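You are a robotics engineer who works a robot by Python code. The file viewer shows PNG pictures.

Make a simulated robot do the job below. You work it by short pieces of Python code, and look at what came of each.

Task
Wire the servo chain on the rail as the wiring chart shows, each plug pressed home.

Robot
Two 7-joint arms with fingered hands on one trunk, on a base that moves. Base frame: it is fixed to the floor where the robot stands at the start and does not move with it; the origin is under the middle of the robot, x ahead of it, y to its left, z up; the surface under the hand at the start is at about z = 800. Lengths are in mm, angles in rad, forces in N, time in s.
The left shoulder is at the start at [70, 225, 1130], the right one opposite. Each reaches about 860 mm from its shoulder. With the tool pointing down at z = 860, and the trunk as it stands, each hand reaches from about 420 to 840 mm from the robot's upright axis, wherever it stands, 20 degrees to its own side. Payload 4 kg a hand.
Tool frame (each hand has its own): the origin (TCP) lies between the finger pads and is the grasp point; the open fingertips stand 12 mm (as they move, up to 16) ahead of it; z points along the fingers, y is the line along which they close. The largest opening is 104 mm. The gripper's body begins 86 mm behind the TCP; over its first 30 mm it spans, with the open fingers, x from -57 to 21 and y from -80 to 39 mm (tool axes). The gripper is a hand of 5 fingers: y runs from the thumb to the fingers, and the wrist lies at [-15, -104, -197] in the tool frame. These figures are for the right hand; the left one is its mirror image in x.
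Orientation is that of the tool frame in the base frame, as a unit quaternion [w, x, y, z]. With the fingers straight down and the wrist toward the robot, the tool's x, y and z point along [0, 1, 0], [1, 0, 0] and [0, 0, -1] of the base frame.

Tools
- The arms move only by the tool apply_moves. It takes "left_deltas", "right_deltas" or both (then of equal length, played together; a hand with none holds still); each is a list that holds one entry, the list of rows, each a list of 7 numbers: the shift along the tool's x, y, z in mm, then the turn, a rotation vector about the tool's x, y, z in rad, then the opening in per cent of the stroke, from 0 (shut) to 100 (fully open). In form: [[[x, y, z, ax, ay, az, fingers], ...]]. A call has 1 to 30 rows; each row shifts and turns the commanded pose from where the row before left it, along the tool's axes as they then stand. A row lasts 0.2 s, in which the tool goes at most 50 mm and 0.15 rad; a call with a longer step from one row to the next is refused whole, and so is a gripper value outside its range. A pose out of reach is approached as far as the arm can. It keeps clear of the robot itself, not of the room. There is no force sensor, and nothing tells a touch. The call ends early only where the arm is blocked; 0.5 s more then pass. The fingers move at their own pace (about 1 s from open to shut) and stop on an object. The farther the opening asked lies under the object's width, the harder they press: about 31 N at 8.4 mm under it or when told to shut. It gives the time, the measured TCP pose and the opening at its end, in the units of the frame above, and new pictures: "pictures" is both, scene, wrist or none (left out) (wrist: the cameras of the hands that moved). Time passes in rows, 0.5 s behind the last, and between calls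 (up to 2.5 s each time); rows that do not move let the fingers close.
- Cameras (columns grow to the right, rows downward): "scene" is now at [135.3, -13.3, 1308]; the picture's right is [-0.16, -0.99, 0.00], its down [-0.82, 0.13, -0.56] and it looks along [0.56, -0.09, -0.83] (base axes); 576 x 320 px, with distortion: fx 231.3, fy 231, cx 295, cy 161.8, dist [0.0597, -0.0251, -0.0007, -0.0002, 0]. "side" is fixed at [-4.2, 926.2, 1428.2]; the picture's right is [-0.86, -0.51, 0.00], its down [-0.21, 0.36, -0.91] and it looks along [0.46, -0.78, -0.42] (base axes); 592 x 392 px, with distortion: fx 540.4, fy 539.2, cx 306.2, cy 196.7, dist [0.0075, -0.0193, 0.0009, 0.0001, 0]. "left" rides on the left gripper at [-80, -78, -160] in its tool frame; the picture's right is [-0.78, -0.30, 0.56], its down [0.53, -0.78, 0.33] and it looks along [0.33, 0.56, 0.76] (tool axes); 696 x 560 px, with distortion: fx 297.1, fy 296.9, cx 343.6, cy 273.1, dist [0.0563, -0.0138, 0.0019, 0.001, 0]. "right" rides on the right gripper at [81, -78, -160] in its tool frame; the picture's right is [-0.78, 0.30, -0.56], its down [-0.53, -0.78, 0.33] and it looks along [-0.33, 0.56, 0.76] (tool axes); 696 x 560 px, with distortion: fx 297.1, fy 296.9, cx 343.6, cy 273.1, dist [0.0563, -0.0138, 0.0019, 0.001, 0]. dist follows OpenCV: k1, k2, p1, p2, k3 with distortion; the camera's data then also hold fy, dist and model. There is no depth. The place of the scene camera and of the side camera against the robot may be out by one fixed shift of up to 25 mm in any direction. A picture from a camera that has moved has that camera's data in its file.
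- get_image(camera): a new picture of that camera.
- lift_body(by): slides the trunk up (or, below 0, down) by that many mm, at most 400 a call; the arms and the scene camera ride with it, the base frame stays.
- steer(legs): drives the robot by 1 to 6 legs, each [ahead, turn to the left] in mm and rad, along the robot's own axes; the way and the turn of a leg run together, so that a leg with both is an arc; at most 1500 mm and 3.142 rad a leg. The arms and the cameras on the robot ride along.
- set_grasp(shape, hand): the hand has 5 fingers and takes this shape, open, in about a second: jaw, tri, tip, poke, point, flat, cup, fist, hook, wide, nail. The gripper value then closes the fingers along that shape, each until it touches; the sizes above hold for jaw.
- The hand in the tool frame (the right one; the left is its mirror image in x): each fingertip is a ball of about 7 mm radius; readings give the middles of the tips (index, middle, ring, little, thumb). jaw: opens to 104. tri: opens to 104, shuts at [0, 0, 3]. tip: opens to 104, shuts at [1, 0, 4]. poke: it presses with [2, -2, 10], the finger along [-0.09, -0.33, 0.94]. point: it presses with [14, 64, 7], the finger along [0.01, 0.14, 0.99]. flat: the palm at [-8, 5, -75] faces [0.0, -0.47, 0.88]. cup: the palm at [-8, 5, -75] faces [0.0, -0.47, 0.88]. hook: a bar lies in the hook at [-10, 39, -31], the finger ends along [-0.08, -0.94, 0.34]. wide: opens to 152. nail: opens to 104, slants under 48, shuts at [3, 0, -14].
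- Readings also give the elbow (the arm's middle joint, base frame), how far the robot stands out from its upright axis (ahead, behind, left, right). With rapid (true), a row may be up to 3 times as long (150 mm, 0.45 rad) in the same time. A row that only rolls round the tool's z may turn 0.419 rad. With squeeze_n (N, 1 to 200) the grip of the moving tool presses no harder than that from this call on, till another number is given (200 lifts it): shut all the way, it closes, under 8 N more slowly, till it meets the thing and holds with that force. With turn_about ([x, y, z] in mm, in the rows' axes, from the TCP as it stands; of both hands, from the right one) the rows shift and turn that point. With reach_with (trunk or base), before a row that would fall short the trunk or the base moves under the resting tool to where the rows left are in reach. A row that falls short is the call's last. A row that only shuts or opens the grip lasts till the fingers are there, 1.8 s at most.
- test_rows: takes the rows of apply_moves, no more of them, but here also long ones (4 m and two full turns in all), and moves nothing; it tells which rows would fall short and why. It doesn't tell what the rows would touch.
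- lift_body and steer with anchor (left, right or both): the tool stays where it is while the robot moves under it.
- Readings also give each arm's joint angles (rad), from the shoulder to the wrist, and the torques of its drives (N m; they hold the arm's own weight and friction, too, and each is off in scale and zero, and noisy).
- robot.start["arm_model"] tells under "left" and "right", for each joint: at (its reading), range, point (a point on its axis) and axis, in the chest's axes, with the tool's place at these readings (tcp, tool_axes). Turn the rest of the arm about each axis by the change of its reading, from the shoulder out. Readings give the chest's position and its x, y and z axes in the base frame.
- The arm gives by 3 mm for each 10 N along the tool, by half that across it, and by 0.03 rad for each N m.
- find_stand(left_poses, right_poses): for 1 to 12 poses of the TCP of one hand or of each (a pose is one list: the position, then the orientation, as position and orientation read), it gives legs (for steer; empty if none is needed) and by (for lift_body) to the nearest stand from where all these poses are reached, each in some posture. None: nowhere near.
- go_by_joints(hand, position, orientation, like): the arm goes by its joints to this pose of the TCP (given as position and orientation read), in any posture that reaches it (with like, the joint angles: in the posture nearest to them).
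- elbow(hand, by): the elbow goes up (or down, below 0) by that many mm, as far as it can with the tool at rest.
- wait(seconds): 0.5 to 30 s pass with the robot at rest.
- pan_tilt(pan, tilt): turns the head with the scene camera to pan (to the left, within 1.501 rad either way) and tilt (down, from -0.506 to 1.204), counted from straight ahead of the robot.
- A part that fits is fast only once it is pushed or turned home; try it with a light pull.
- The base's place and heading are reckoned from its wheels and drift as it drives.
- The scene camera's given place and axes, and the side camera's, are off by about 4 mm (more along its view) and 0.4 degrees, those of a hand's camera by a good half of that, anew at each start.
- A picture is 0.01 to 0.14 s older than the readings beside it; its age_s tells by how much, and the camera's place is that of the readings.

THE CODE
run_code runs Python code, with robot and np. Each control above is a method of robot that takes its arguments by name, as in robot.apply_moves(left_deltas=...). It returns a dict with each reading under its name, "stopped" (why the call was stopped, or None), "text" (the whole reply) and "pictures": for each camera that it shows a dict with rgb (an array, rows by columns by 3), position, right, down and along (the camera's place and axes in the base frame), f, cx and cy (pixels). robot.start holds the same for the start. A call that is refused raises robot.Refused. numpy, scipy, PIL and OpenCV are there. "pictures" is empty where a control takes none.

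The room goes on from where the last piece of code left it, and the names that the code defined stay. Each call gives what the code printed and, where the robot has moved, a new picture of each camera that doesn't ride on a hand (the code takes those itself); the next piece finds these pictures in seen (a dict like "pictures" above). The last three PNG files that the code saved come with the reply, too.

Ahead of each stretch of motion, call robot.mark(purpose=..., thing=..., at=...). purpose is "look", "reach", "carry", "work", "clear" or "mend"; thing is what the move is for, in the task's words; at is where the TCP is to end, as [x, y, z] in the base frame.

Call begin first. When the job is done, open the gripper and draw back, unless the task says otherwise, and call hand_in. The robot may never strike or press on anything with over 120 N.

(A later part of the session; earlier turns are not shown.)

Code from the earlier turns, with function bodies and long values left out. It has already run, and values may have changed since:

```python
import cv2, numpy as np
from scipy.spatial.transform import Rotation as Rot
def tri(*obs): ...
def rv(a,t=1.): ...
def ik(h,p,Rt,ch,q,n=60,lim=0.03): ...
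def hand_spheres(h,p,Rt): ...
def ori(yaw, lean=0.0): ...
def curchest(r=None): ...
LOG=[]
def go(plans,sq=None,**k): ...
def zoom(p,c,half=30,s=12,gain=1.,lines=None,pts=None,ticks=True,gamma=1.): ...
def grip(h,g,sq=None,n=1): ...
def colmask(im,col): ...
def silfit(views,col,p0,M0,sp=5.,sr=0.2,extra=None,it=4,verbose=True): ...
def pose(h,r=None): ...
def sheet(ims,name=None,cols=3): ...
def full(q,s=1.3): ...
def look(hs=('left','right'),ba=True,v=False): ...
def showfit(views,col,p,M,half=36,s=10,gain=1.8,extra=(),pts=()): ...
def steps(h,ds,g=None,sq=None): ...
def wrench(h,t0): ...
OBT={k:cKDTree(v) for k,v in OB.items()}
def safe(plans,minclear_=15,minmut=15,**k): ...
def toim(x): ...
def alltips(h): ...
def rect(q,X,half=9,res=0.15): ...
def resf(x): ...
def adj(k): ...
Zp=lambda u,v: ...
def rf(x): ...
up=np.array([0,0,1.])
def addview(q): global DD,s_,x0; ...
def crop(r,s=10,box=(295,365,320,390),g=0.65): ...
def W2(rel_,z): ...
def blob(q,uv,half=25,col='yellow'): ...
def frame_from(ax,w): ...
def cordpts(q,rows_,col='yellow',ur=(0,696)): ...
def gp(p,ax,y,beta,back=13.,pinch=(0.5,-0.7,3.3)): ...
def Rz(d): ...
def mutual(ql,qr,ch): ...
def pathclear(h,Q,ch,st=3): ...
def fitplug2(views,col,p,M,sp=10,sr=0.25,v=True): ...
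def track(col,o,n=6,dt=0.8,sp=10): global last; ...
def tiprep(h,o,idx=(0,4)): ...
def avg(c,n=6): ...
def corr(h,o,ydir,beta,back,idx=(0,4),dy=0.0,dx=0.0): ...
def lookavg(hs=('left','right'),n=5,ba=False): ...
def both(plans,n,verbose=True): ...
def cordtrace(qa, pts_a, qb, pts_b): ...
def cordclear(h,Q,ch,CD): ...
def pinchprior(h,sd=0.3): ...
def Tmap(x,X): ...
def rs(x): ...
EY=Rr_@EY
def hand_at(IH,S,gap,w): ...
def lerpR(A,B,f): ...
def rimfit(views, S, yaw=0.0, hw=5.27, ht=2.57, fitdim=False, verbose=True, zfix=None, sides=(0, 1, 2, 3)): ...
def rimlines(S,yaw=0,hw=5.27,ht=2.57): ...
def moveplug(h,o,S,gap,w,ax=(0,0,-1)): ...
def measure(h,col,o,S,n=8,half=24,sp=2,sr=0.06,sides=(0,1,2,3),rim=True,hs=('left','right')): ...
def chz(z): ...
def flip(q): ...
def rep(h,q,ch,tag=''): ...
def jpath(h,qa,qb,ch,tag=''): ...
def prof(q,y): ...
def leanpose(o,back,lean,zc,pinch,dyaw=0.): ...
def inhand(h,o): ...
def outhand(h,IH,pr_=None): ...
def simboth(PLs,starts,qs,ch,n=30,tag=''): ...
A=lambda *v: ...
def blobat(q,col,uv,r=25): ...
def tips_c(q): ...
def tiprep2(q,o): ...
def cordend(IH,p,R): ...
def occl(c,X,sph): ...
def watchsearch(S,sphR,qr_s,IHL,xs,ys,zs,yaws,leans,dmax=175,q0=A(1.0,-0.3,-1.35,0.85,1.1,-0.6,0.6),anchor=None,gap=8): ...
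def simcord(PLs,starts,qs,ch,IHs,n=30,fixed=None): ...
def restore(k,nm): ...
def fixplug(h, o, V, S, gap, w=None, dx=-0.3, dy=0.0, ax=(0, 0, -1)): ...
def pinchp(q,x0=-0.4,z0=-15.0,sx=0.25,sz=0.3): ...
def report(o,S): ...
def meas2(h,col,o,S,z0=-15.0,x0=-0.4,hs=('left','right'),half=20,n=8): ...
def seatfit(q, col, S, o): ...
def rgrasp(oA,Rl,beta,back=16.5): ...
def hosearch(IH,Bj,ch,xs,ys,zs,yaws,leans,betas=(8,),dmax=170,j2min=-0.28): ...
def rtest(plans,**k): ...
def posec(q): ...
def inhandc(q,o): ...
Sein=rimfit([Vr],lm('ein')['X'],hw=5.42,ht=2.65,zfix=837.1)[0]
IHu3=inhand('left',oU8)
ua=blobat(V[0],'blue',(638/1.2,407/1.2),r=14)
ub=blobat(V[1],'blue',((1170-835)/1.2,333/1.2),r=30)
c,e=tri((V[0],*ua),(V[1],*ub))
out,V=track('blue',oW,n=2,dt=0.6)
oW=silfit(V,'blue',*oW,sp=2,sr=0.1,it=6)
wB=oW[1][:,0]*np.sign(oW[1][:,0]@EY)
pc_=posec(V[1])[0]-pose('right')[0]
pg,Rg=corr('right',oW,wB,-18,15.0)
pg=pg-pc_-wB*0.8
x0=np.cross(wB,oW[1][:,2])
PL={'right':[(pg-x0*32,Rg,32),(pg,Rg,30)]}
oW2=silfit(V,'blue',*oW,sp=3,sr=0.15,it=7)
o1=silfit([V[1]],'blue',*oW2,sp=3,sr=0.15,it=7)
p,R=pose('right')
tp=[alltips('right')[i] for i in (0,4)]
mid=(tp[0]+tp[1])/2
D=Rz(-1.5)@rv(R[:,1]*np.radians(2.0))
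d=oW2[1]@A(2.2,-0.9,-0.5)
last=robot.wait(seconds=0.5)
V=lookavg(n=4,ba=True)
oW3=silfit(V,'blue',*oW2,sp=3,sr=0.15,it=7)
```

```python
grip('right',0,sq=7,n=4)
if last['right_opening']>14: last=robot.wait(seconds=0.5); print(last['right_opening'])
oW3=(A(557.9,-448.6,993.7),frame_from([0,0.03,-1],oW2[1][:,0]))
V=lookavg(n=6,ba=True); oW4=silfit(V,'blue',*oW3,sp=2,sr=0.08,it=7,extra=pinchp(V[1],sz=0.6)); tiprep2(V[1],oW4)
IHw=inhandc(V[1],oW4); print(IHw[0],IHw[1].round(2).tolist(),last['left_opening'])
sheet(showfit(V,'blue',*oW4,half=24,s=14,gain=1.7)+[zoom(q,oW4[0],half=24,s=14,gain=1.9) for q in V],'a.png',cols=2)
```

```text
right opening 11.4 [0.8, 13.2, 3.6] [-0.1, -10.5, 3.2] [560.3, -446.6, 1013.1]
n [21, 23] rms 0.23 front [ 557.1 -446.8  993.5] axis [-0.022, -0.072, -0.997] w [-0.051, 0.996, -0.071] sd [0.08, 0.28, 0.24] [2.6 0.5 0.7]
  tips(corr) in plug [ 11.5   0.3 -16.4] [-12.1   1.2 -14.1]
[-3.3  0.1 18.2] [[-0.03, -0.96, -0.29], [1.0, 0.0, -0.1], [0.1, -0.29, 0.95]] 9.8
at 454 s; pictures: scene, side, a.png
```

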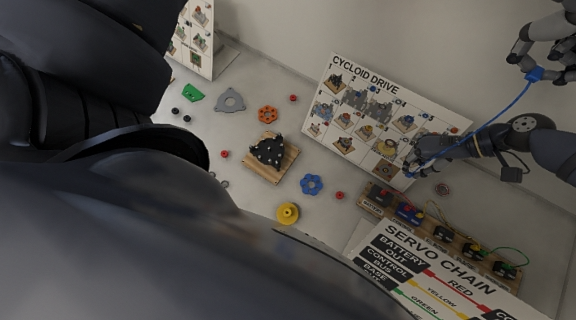

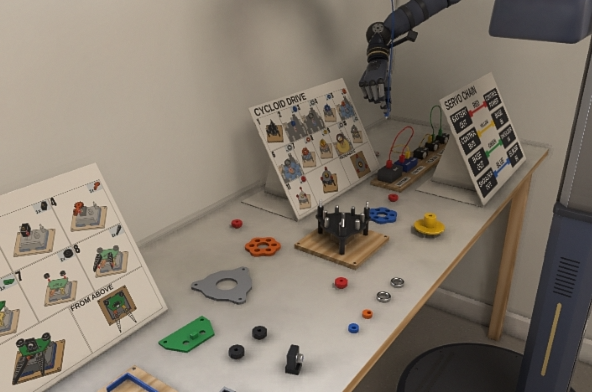

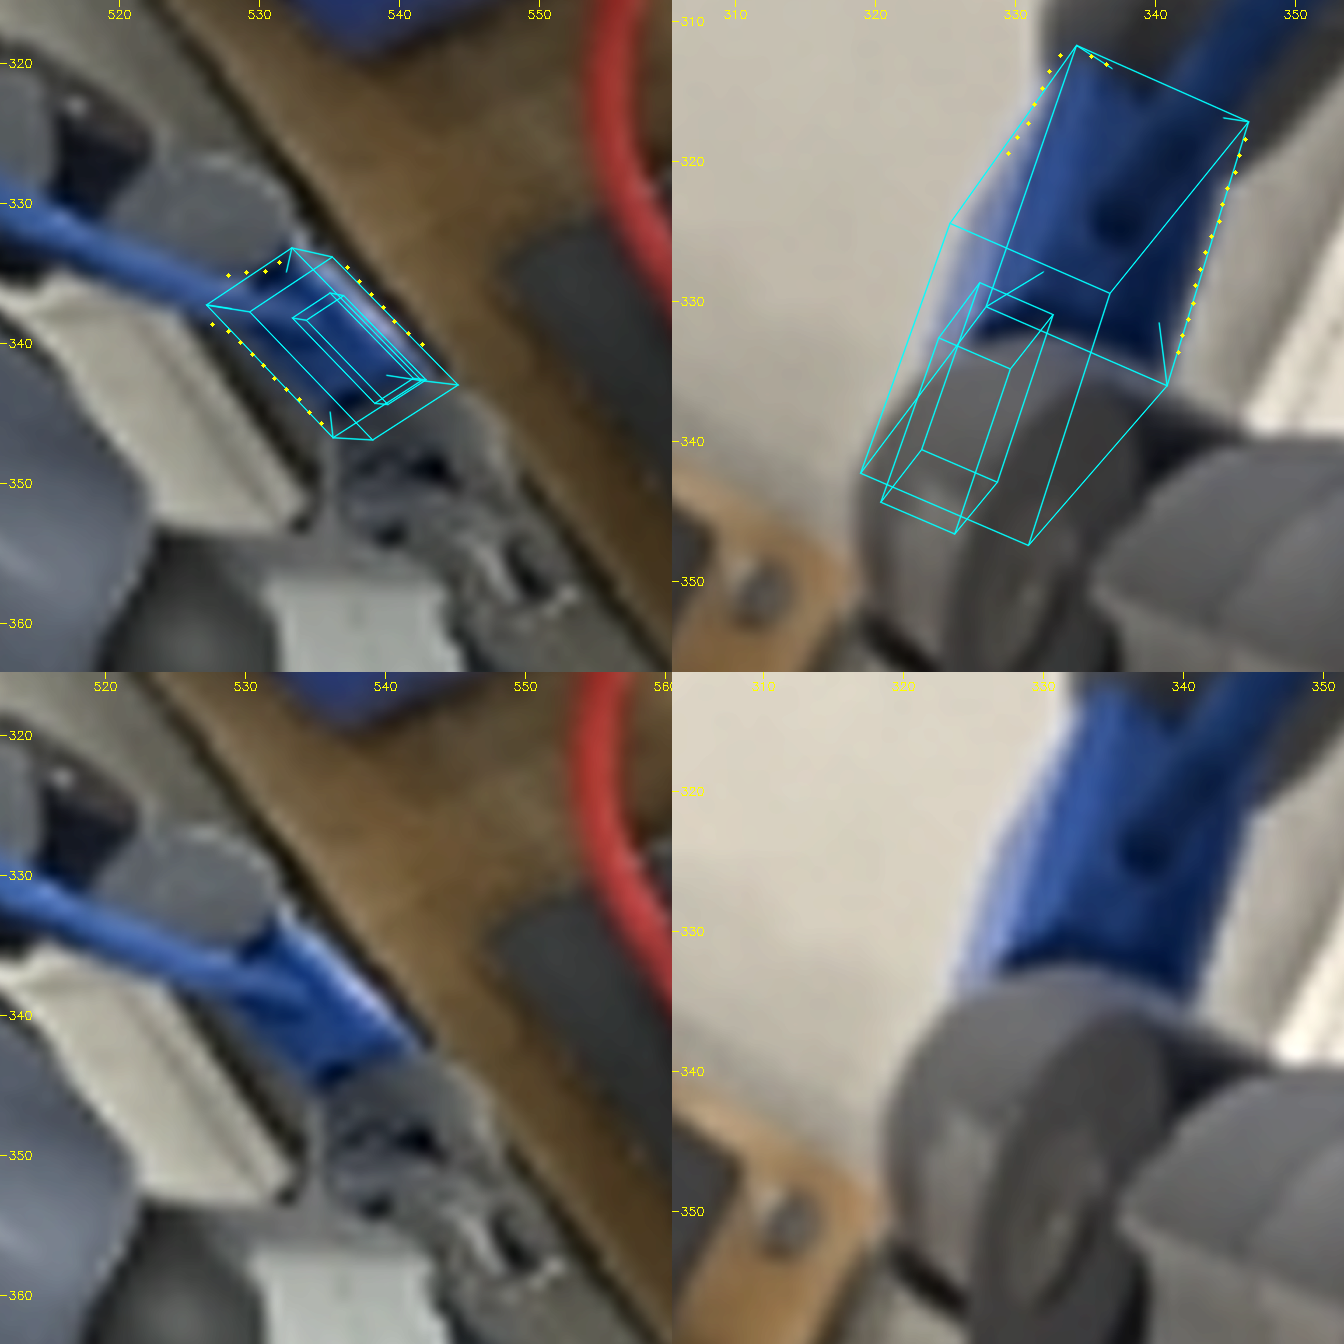

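```python
from scipy.spatial import cKDTree
OBT['red']=cKDTree(np.array([(x,y,945) for x in range(495,541,9) for y in range(-520,-449,10)],float))
chHi=curchest(); ch0=chz(1317)
IHw=(IHw[0],frame_from([-0.29,-0.02,0.957],[-0.03,1,0.02]))
wsg=np.sign(oW4[1][:,0]@EY)
he,Re=hand_at(IHw,Sein,9,EY*wsg)
qr_e,e=ik('right',he,Re,ch0,A(1.2,0.9,-1.85,1.2,-0.8,1.1,1.6)); rep('right',qr_e,ch0)
sph=hand_spheres('right',he,Re)
res=watchsearch(Sein,sph,qr_e,IHu3,(460,500,540,580),(-400,-440,-480,-520),(990,1030),(-100,-80,-60,-40,-20),(-25,-10,10,30),dmax=265,q0=A(1.4,0.1,-1.6,1.8,1.1,-1.0,0.5))
print(len(res))
res.sort(key=lambda r:-(min(r[0],5)*12-np.linalg.norm(r[10])*0.3+min(r[8],35)))
for r in res[:14]: print(r,round(np.linalg.norm(r[10])))
```

```text
right [1.19, 0.95, -1.86, 1.31, -0.81, 1.09, 1.58] mg 0.70 elb [ 348. -812. 1234.] {'chart': 66}
184
(5.8, 580, -520, 990, -20, -25, 149, 0.08, 43, 76, [-71.0, 25.0, 264.0], [1.32, -0.32, -1.79, 1.35, 0.65, -1.65, 1.27]) 275
(5.6, 580, -520, 1030, -20, -25, 181, 0.09, 70, 94, [-71.0, 25.0, 304.0], [1.41, -0.32, -1.75, 1.4, 0.72, -1.69, 1.26]) 313
(5.0, 540, -520, 990, -20, -10, 151, 0.22, 34, 83, [-97.0, 55.0, 296.0], [1.26, -0.18, -1.71, 1.6, 0.6, -1.6, 1.43]) 316
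(7.0, 540, -520, 1030, -20, -25, 176, 0.06, 50, 102, [-111.0, 25.0, 304.0], [1.39, -0.34, -1.75, 1.48, 0.73, -1.78, 1.34]) 325
(5.1, 540, -480, 1030, -20, -25, 199, 0.17, 50, 127, [-111.0, 65.0, 304.0], [1.39, -0.23, -1.75, 1.65, 0.72, -1.82, 1.38]) 330
(5.8, 540, -520, 1030, -40, -25, 180, 0.18, 47, 105, [-136.0, 75.0, 304.0], [1.42, -0.22, -1.78, 1.67, 0.66, -1.58, 1.14]) 341
(6.9, 500, -480, 1030, -20, -25, 202, 0.1, 44, 97, [-151.0, 65.0, 304.0], [1.37, -0.27, -1.76, 1.72, 0.72, -1.91, 1.46]) 346
(5.8, 500, -520, 990, -40, -10, 162, 0.29, 34, 84, [-152.0, 98.0, 296.0], [1.27, -0.11, -1.75, 1.78, 0.58, -1.45, 1.26]) 347
(6.8, 500, -520, 990, -20, -10, 155, 0.19, 28, 87, [-137.0, 55.0, 296.0], [1.23, -0.22, -1.73, 1.68, 0.58, -1.69, 1.51]) 331
(5.5, 500, -440, 1030, -20, -25, 230, 0.06, 43, 116, [-151.0, 105.0, 304.0], [1.36, -0.17, -1.76, 1.87, 0.71, -1.94, 1.49]) 355
(4.9, 540, -520, 1030, -20, -10, 185, 0.22, 74, 107, [-97.0, 55.0, 336.0], [1.34, -0.18, -1.66, 1.65, 0.68, -1.64, 1.43]) 354
(7.6, 500, -520, 1030, -40, -25, 186, 0.13, 44, 96, [-176.0, 75.0, 304.0], [1.41, -0.27, -1.78, 1.73, 0.66, -1.67, 1.22]) 359
(6.4, 500, -520, 1030, -20, -10, 188, 0.18, 57, 90, [-137.0, 55.0, 336.0], [1.31, -0.22, -1.68, 1.72, 0.67, -1.73, 1.51]) 367
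(4.0, 580, -520, 1030, -40, -25, 183, 0.21, 54, 108, [-96.0, 75.0, 304.0], [1.43, -0.19, -1.77, 1.58, 0.67, -1.48, 1.06]) 328
at 454 s; pictures: none, as the robot has not moved
```

```python
st={h:pose(h) for h in ('left','right')}; qs={h:np.array(last[h+'_joint angles']) for h in st}
LW=(A(520,-505,1020),ori(-30,-12)); dzT=A(0,0,118)
P8={'left':[(A(600,-455,1290),ori(-82,-8),0),(A(560,-478,1215),ori(-58,-10),0),(LW[0]+dzT,LW[1],0)],
    'right':[(A(555,-500,1030),lerpR(st['right'][1],Re,0.3),0),(A(540,-585,1025),lerpR(st['right'][1],Re,0.7),0),(he+dzT+up*16,Re,0)]}
s,q=simcord(P8,st,qs,chHi,{'left':IHu3,'right':IHw}); print(rtest(P8))
for h in q: rep(h,q[h],chz(1317),'lowered')
```

```text
ikerr 0.0002 mutual [101, 103, 106, 110, 113, 114, 114, 116, 113, 108, 106, 104, 103, 103, 102] 
 cord [296, 273, 256, 245, 235, 226, 216, 207, 199, 192, 186, 181, 177, 172, 168] 166
   left (121, 'chart', 29) mg 0.17 [1.71, -0.23, -1.99, 1.77, 0.93, -1.29, 1.64]
   right (58, 'red', 0) mg 0.69 [1.21, 0.97, -1.86, 1.34, -0.83, 1.1, 1.61]
every row is in reach
lowered left [1.71, -0.23, -1.99, 1.77, 0.93, -1.29, 1.64] mg 0.17 elb [ 531. -213. 1353.] {'chart': 60, 'red': 61}
lowered right [1.21, 0.97, -1.86, 1.34, -0.83, 1.1, 1.61] mg 0.71 elb [ 344. -815. 1240.] {}
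at 454 s; pictures: scene, side
```

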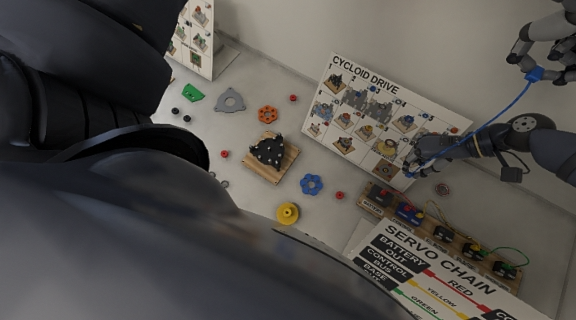

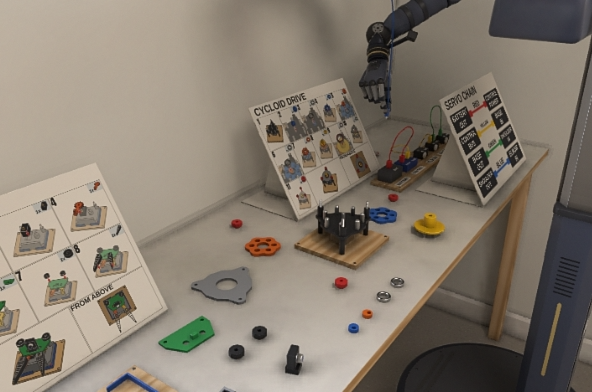

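```python
robot.mark(purpose='carry',thing='blue cable to ELBOW IN',at=[float(v) for v in he])
grip('right',0,sq=9)
ok=safe(P8,speed=0.5)
_colmask0=globals().get('_colmask0',colmask)
def colmask(im,col):
    if col!='blue': return _colmask0(im,col)
    f=im.astype(np.float32); r,b=f[...,0],f[...,2]; return (b-r>13)&((b-r)/(b+20)>0.13)
V=lookavg(n=6,ba=True); oW5=silfit(V,'blue',*outhand('right',IHw,posec(V[1])),sp=2,sr=0.1,it=7); tiprep2(V[1],oW5)
IHw2=inhandc(V[1],oW5); print(IHw2[0],np.degrees(Rot.from_matrix(IHw2[1]@IHw[1].T).as_rotvec()),last['left_opening'],last['right_fingertips'])
sheet(showfit(V,'blue',*oW5,half=24,s=14,gain=1.7)+[zoom(q,oW5[0],half=24,s=14,gain=1.9) for q in V],'a.png',cols=2)
sheet([full(V[0],1.1),full(V[1],1.1)],'b.png',cols=2)
```

```text
right opening 11.4 [0.8, 13.2, 3.6] [1.7, -10.7, 2.9] [560.3, -446.6, 1013.1]
rows 20 ikerr 0.0002 mutual 101
  left clear (121, 'chart', 20) low 1127 q [1.72, -0.24, -2.01, 1.77, 0.94, -1.28, 1.65] elbow [ 529.1 -214.9 1478.6]
  right clear (58, 'red', 0) low 987 q [1.21, 0.97, -1.86, 1.34, -0.83, 1.1, 1.61] elbow [ 343.6 -815.7 1360.9]
left err [0.2 0.4 1.4] [-0.23, -0.16, -0.01]
right err [-0.3  1.5  2.1] [-0.15, 0.12, 0.31]
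left [520.2, -503.4, 1138.9] open 9.8 q [1.492, -0.152, -1.831, 1.772, 0.768, -1.478, 1.48] elb [539.9, -188.5, 1406.4]
right [524.6, -639.9, 999.5] open 11.4 q [1.206, 0.972, -1.848, 1.347, -0.84, 1.11, 1.621] elb [345.5, -817.1, 1359.5]
n [27, 16] rms 0.33 front [ 521.8 -637.1  981.5] axis [0.038, 0.004, -0.999] w [0.026, 1.0, 0.005] sd [0.15, 0.11, 0.41] [1.5 0.5 1. ]
  tips(corr) in plug [ 11.4   0.5 -15.2] [-12.    0.2 -15.8]
[-4.   1.6 17.8] [ 0.5 -2.3 -3. ] 9.8 [[0.8, 13.2, 3.6], [-9.0, -1.3, -58.4], [-24.7, -5.3, -66.0], [-37.5, -5.5, -70.0], [0.8, -10.2, 2.6]]
at 459 s; pictures: scene, side, a.png, b.png
```

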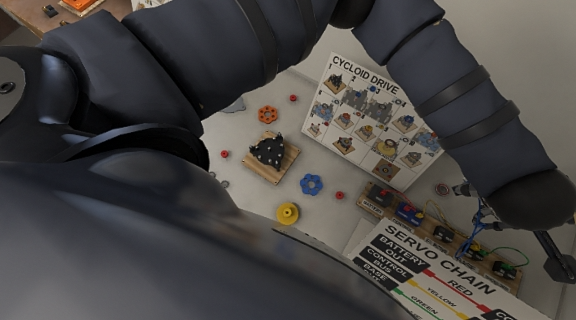

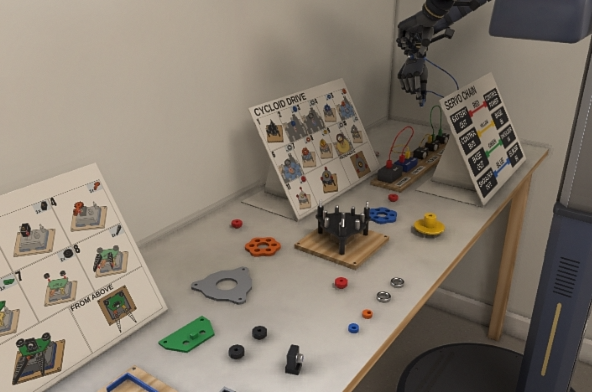

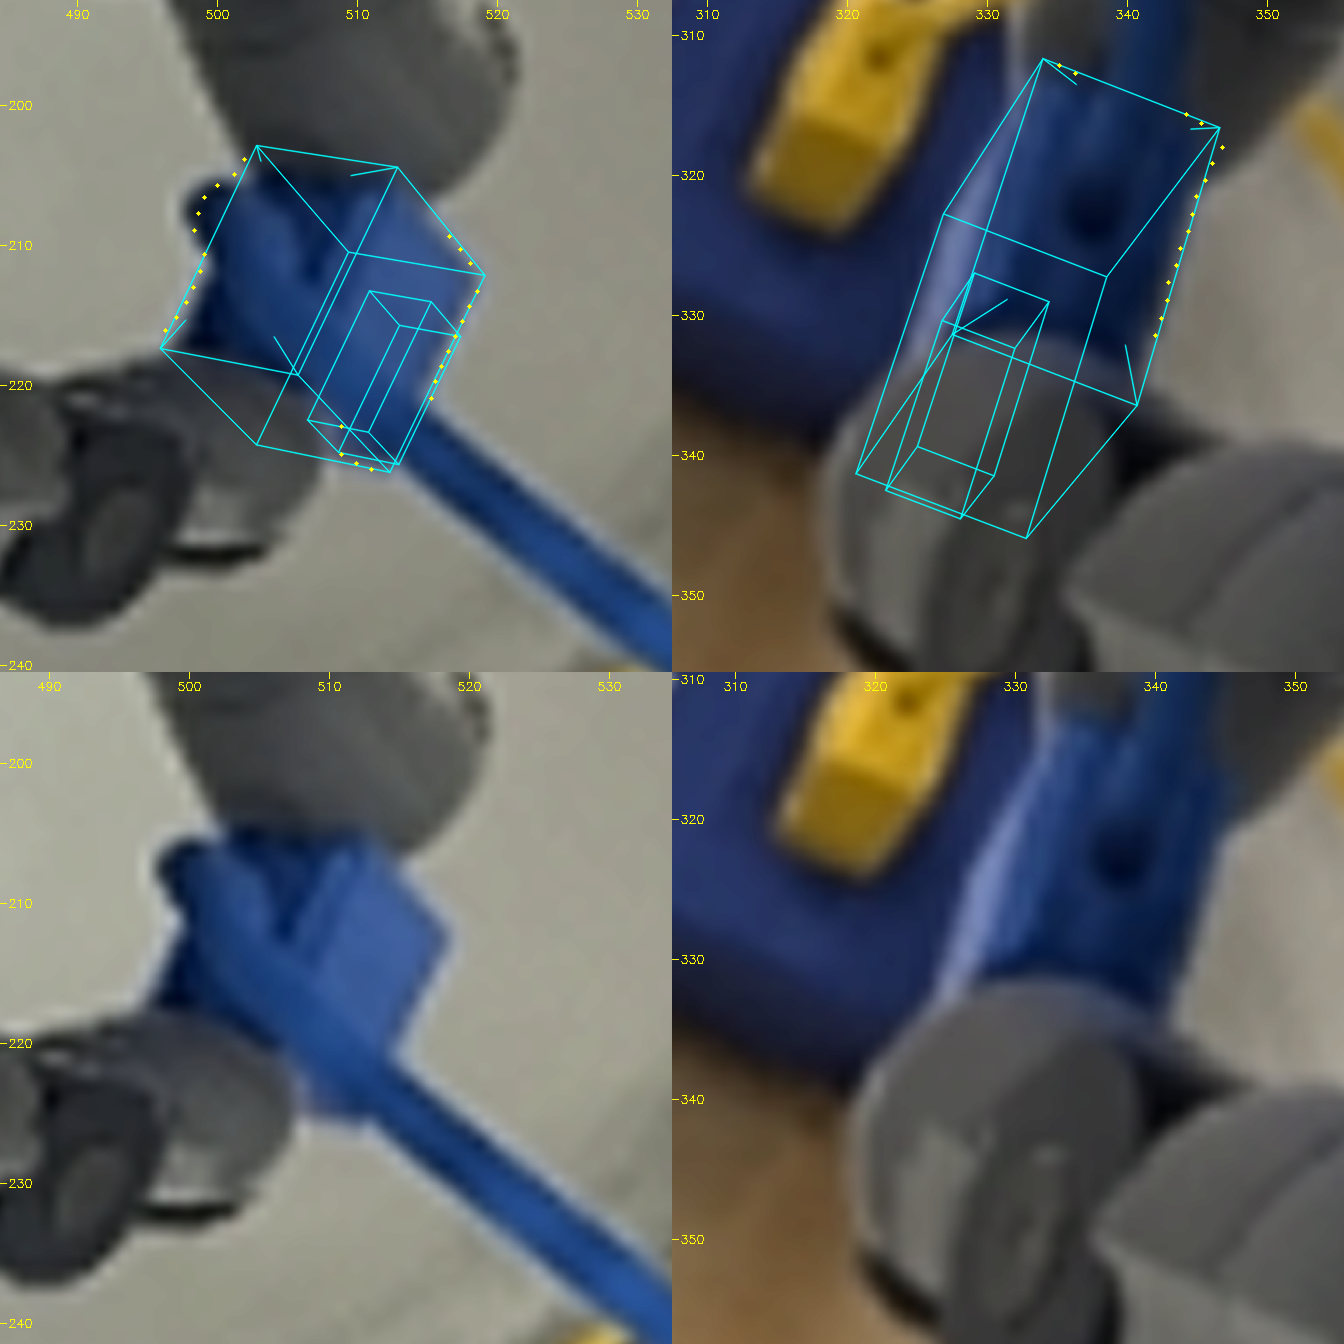

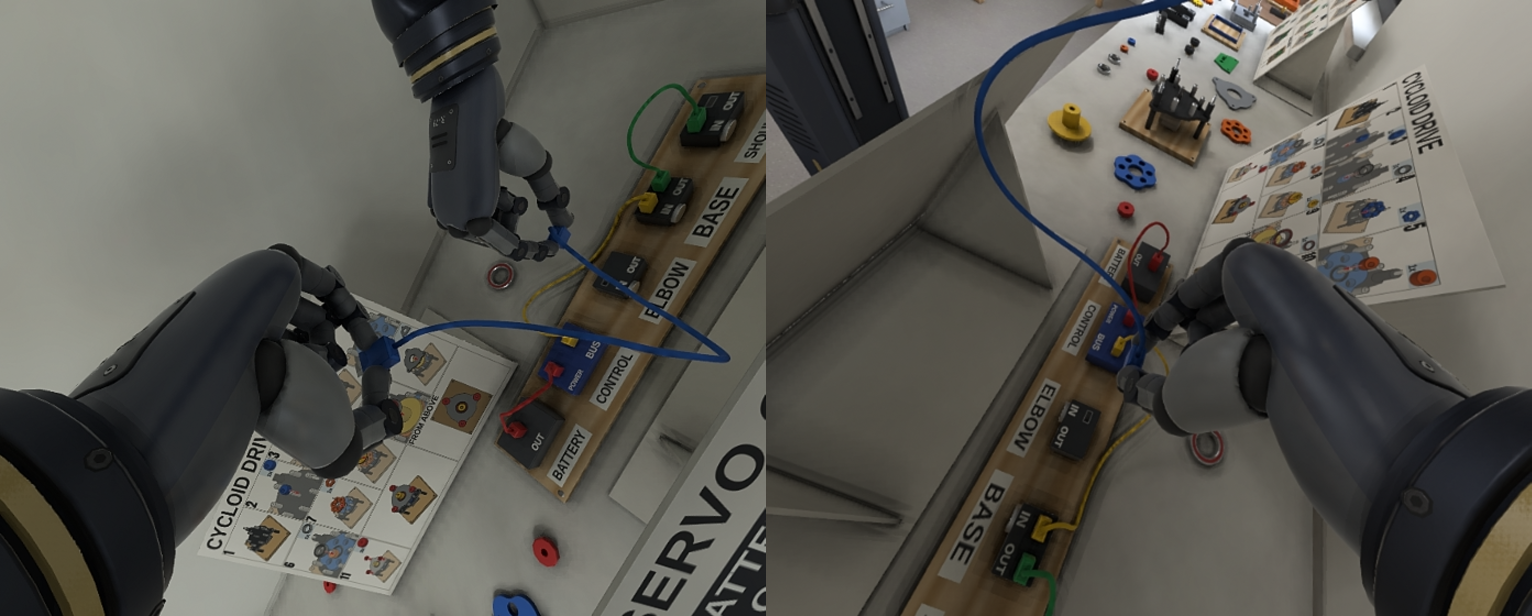

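```python
pa=np.array([(420,332),(480,324),(560,330),(640,345),(700,356),(728,357),(700,335),(650,300),(600,265)])/1.1
pb=(np.array([(1180,2),(1120,15),(1060,30),(1010,52),(986,80),(980,120),(992,165),(1020,205),(1060,240),(1100,272),(1130,305),(1142,340)])-[766,0])/1.1
CD=cordtrace(V[0],pa,V[1],pb); print(CD.round().tolist())
print('cord to chart after lowering',[round(float(OBT['chart'].query(CD-up*dz_)[0].min())) for dz_ in (0,30,60,90,118,140)])
```

```text
[[487.0, -537.0, 1133.0], [477.0, -549.0, 1127.0], [449.0, -560.0, 1112.0], [441.0, -572.0, 996.0], [411.0, -574.0, 1027.0], [402.0, -575.0, 1056.0], [410.0, -579.0, 1078.0], [440.0, -596.0, 1032.0], [470.0, -610.0, 1034.0]]
cord to chart after lowering [21, 33, 46, 60, 73, 73]
at 459 s; pictures: none, as the robot has not moved
```

```python
last=robot.lift_body(by=-118); LOG.append(last); print(last['stopped'],last['chest position'],last['left_opening'],last['right_opening']); ch0=curchest()
V=lookavg(n=8,ba=True); op=outhand('right',IHw2,posec(V[1])); report(op,Sein)
oW6=silfit(V,'blue',*op,sp=2,sr=0.1,it=7,extra=pinchp(V[1],z0=-15.3,sz=0.8)); report(oW6,Sein); tiprep2(V[1],oW6); print(rimfit(V,Sein,hw=5.42,ht=2.65,zfix=837.1)[0],Sein)
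sheet(showfit(V,'blue',*oW6,half=26,s=13,gain=1.9,extra=rimlines(Sein))+[zoom(q,oW6[0]-oW6[1][:,2]*5,half=26,s=13,gain=2.1) for q in V],'a.png',cols=2)
sheet([full(V[0],1.1),full(V[1],1.1)],'b.png',cols=2)
```

```text
None [134.0, -306.7, 1318.9] 9.8 11.4
tip end - socket: x 0.31 y 2.11 | tilt x 2.1 y 0.4 | yaw 3.3 | gap 26.31
n [34, 26] rms 0.36 front [ 522.  -637.3  862.8] axis [0.039, -0.027, -0.999] w [0.034, 0.999, -0.026] sd [0.07, 0.09, 0.22] [0.7 0.3 0.7]
tip end - socket: x 0.54 y 1.73 | tilt x 2.4 y -1.4 | yaw 2.8 | gap 25.72
  tips(corr) in plug [ 11.1   0.3 -16.1] [-12.3   0.1 -16.1]
rim [ 521.5 -639.1  837.1] yaw 0.0  score 0.71
[ 521.5 -639.1  837.1] [ 521.6 -639.1  837.1]
at 461 s; pictures: scene, side, a.png, b.png
```

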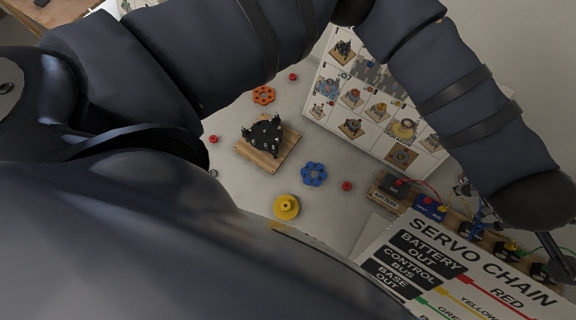

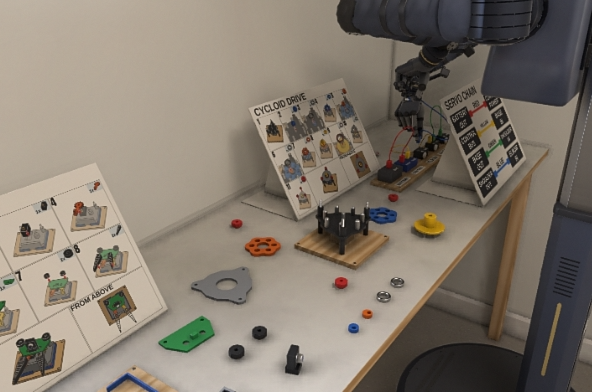

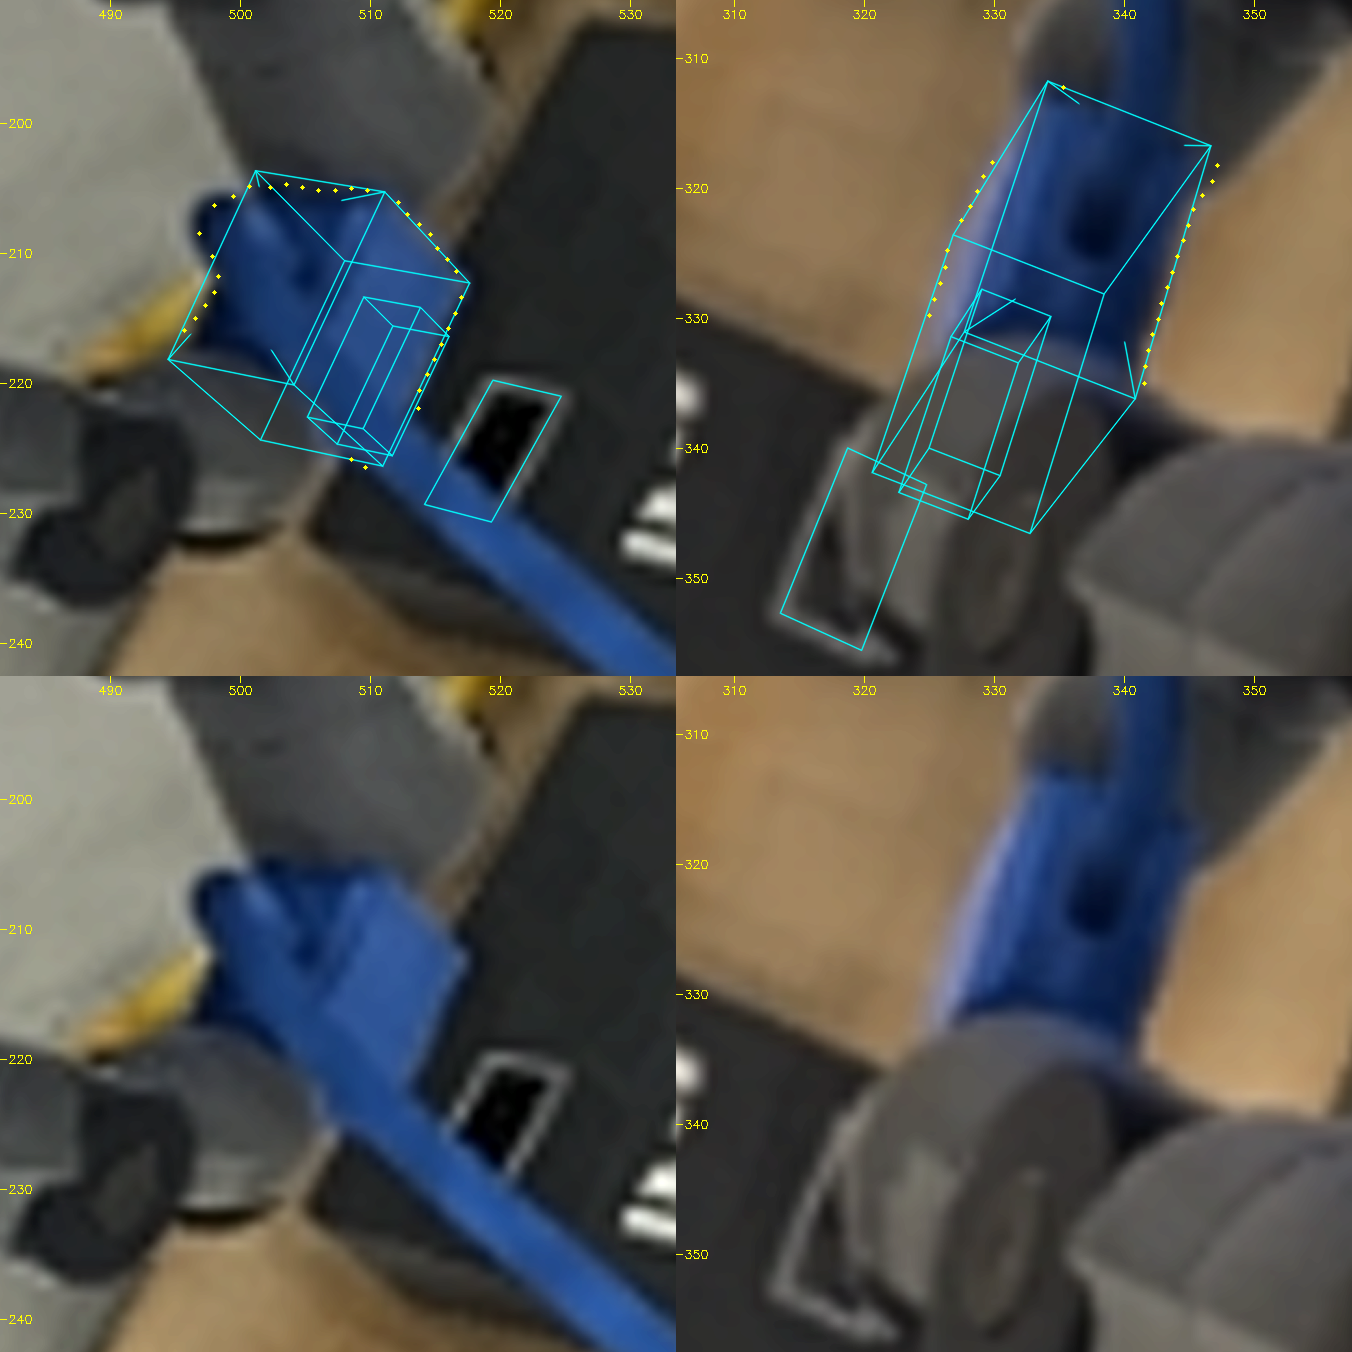

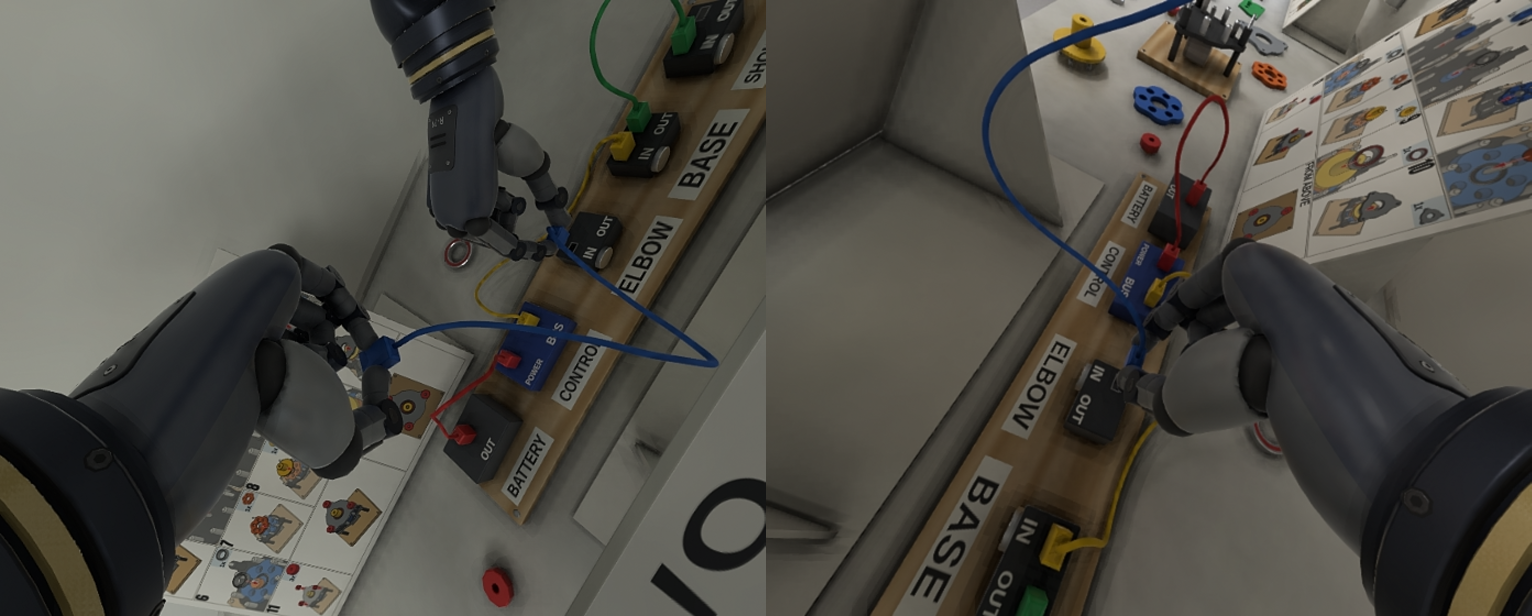

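```python
om=((oW6[0]+op[0])/2,lerpR(oW6[1],op[1],0.5)); IHm=inhandc(V[1],om)
pg,Rg=fixplug('right',om,V,Sein,8.8,dx=-0.3,dy=0.0)
robot.mark(purpose='work',thing='blue plug into ELBOW IN',at=[float(v) for v in pg-up*9])
go({'right':[(pg,Rg,0)]},speed=0.2); print(last['right_fingertips'])
V=lookavg(n=10,ba=True); op=outhand('right',IHm,posec(V[1])); report(op,Sein)
oW7=silfit(V,'blue',*op,sp=1,sr=0.05,it=7,extra=pinchp(V[1],z0=-15.7,sz=0.8)); report(oW7,Sein); tiprep2(V[1],oW7)
sheet(showfit(V,'blue',*oW7,half=22,s=16,gain=1.9,extra=rimlines(Sein))+[zoom(q,oW7[0]-oW7[1][:,2]*5,half=22,s=16,gain=2.1) for q in V],'a.png',cols=2)
```

```text
right err [ 0.7  0.5 -0.2] [-0.05, -0.41, -0.08]
right [523.2, -641.2, 865.6] open 10.4 q [1.171, 0.946, -1.852, 1.279, -0.791, 1.105, 1.614] elb [347.5, -811.5, 1229.2]
[[0.8, 13.2, 3.6], [-9.0, -1.3, -58.4], [-24.7, -5.3, -66.0], [-37.5, -5.5, -70.0], [0.6, -11.4, 3.1]]
tip end - socket: x 0.00 y -0.22 | tilt x 0.3 y -0.1 | yaw -0.2 | gap 8.69
n [31, 33] rms 0.36 front [ 521.2 -639.7  845.2] axis [-0.002, 0.0, -1.0] w [0.099, 0.995, -0.0] sd [0.07, 0.09, 0.18] [0.8 0.3 0.8]
tip end - socket: x -0.36 y -0.54 | tilt x -0.1 y -0.0 | yaw -0.9 | gap 8.14
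  tips(corr) in plug [ 11.7   0.5 -16.2] [-12.9   0.5 -16. ]
at 462 s; pictures: scene, side, a.png
```

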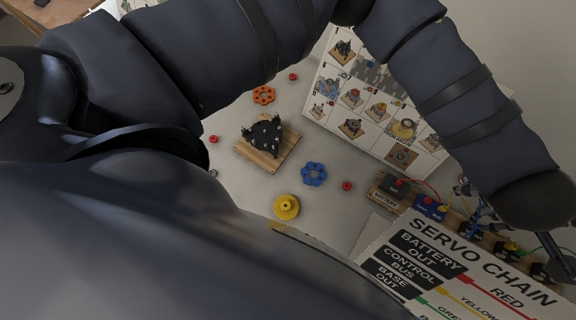

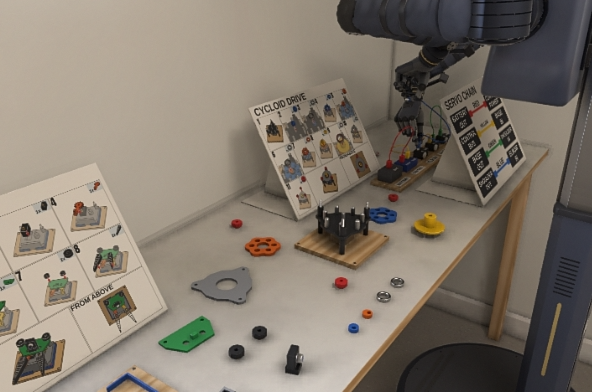

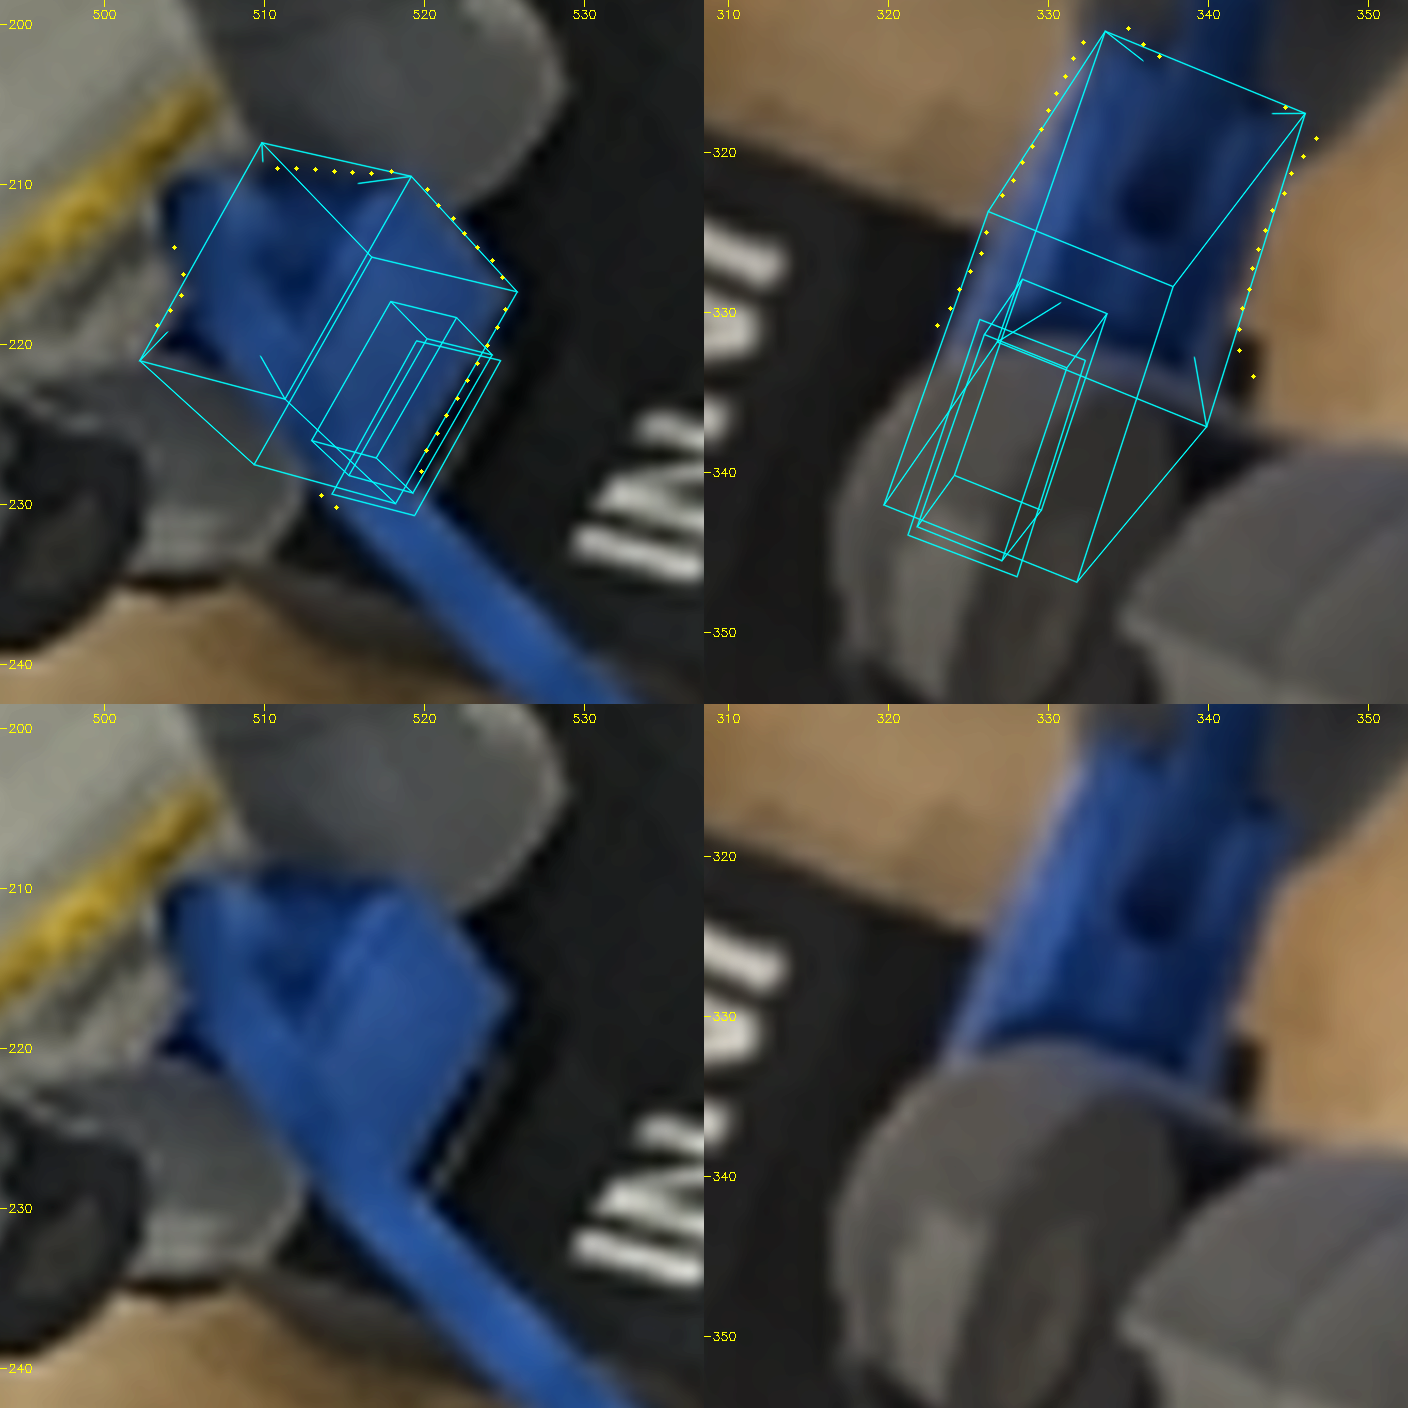

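```python
tq0=np.array(last['right_joint torques'])
steps('right',[-up*1.2+EY*0.35,-up*2,-up*2,-up*1.6]); print(wrench('right',tq0))
V=lookavg(n=10,ba=True); op=outhand('right',IHm,posec(V[1])); report(op,Sein)
oW8=silfit(V,'blue',op[0]+up*0.5,op[1],sp=1.5,sr=0.05,it=7); report(oW8,Sein); tiprep2(V[1],oW8)
sheet(showfit(V,'blue',*oW8,half=22,s=16,gain=1.9,extra=rimlines(Sein))+[zoom(q,oW8[0]-oW8[1][:,2]*5,half=22,s=16,gain=2.1) for q in V],'a.png',cols=2)
```

```text
right moved [ 0.2  1.2 -3.8] asked [ 0.   0.3 -6.8] rot [ 0.1  0.1 -0.1] tq [10.95, 3.83, 3.95, -0.38, 0.0, -0.09, -0.17] tips [0.8, 13.2, 3.6] [2.2, -11.1, 2.7]
[-0.1  0.8  6.3]
tip end - socket: x 0.44 y 0.08 | tilt x 0.4 y -0.1 | yaw -0.2 | gap 4.68
n [30, 34] rms 0.31 front [ 521.3 -639.8  842.5] axis [-0.02, -0.056, -0.998] w [0.085, 0.995, -0.057] sd [0.07, 0.11, 0.18] [0.9 0.4 0.7]
tip end - socket: x -0.34 y -1.02 | tilt x -0.9 y -3.3 | yaw -0.1 | gap 5.42
  tips(corr) in plug [ 11.2   0.7 -15.5] [-13.1  -1.  -14.8]
at 463 s; pictures: scene, side, a.png
```

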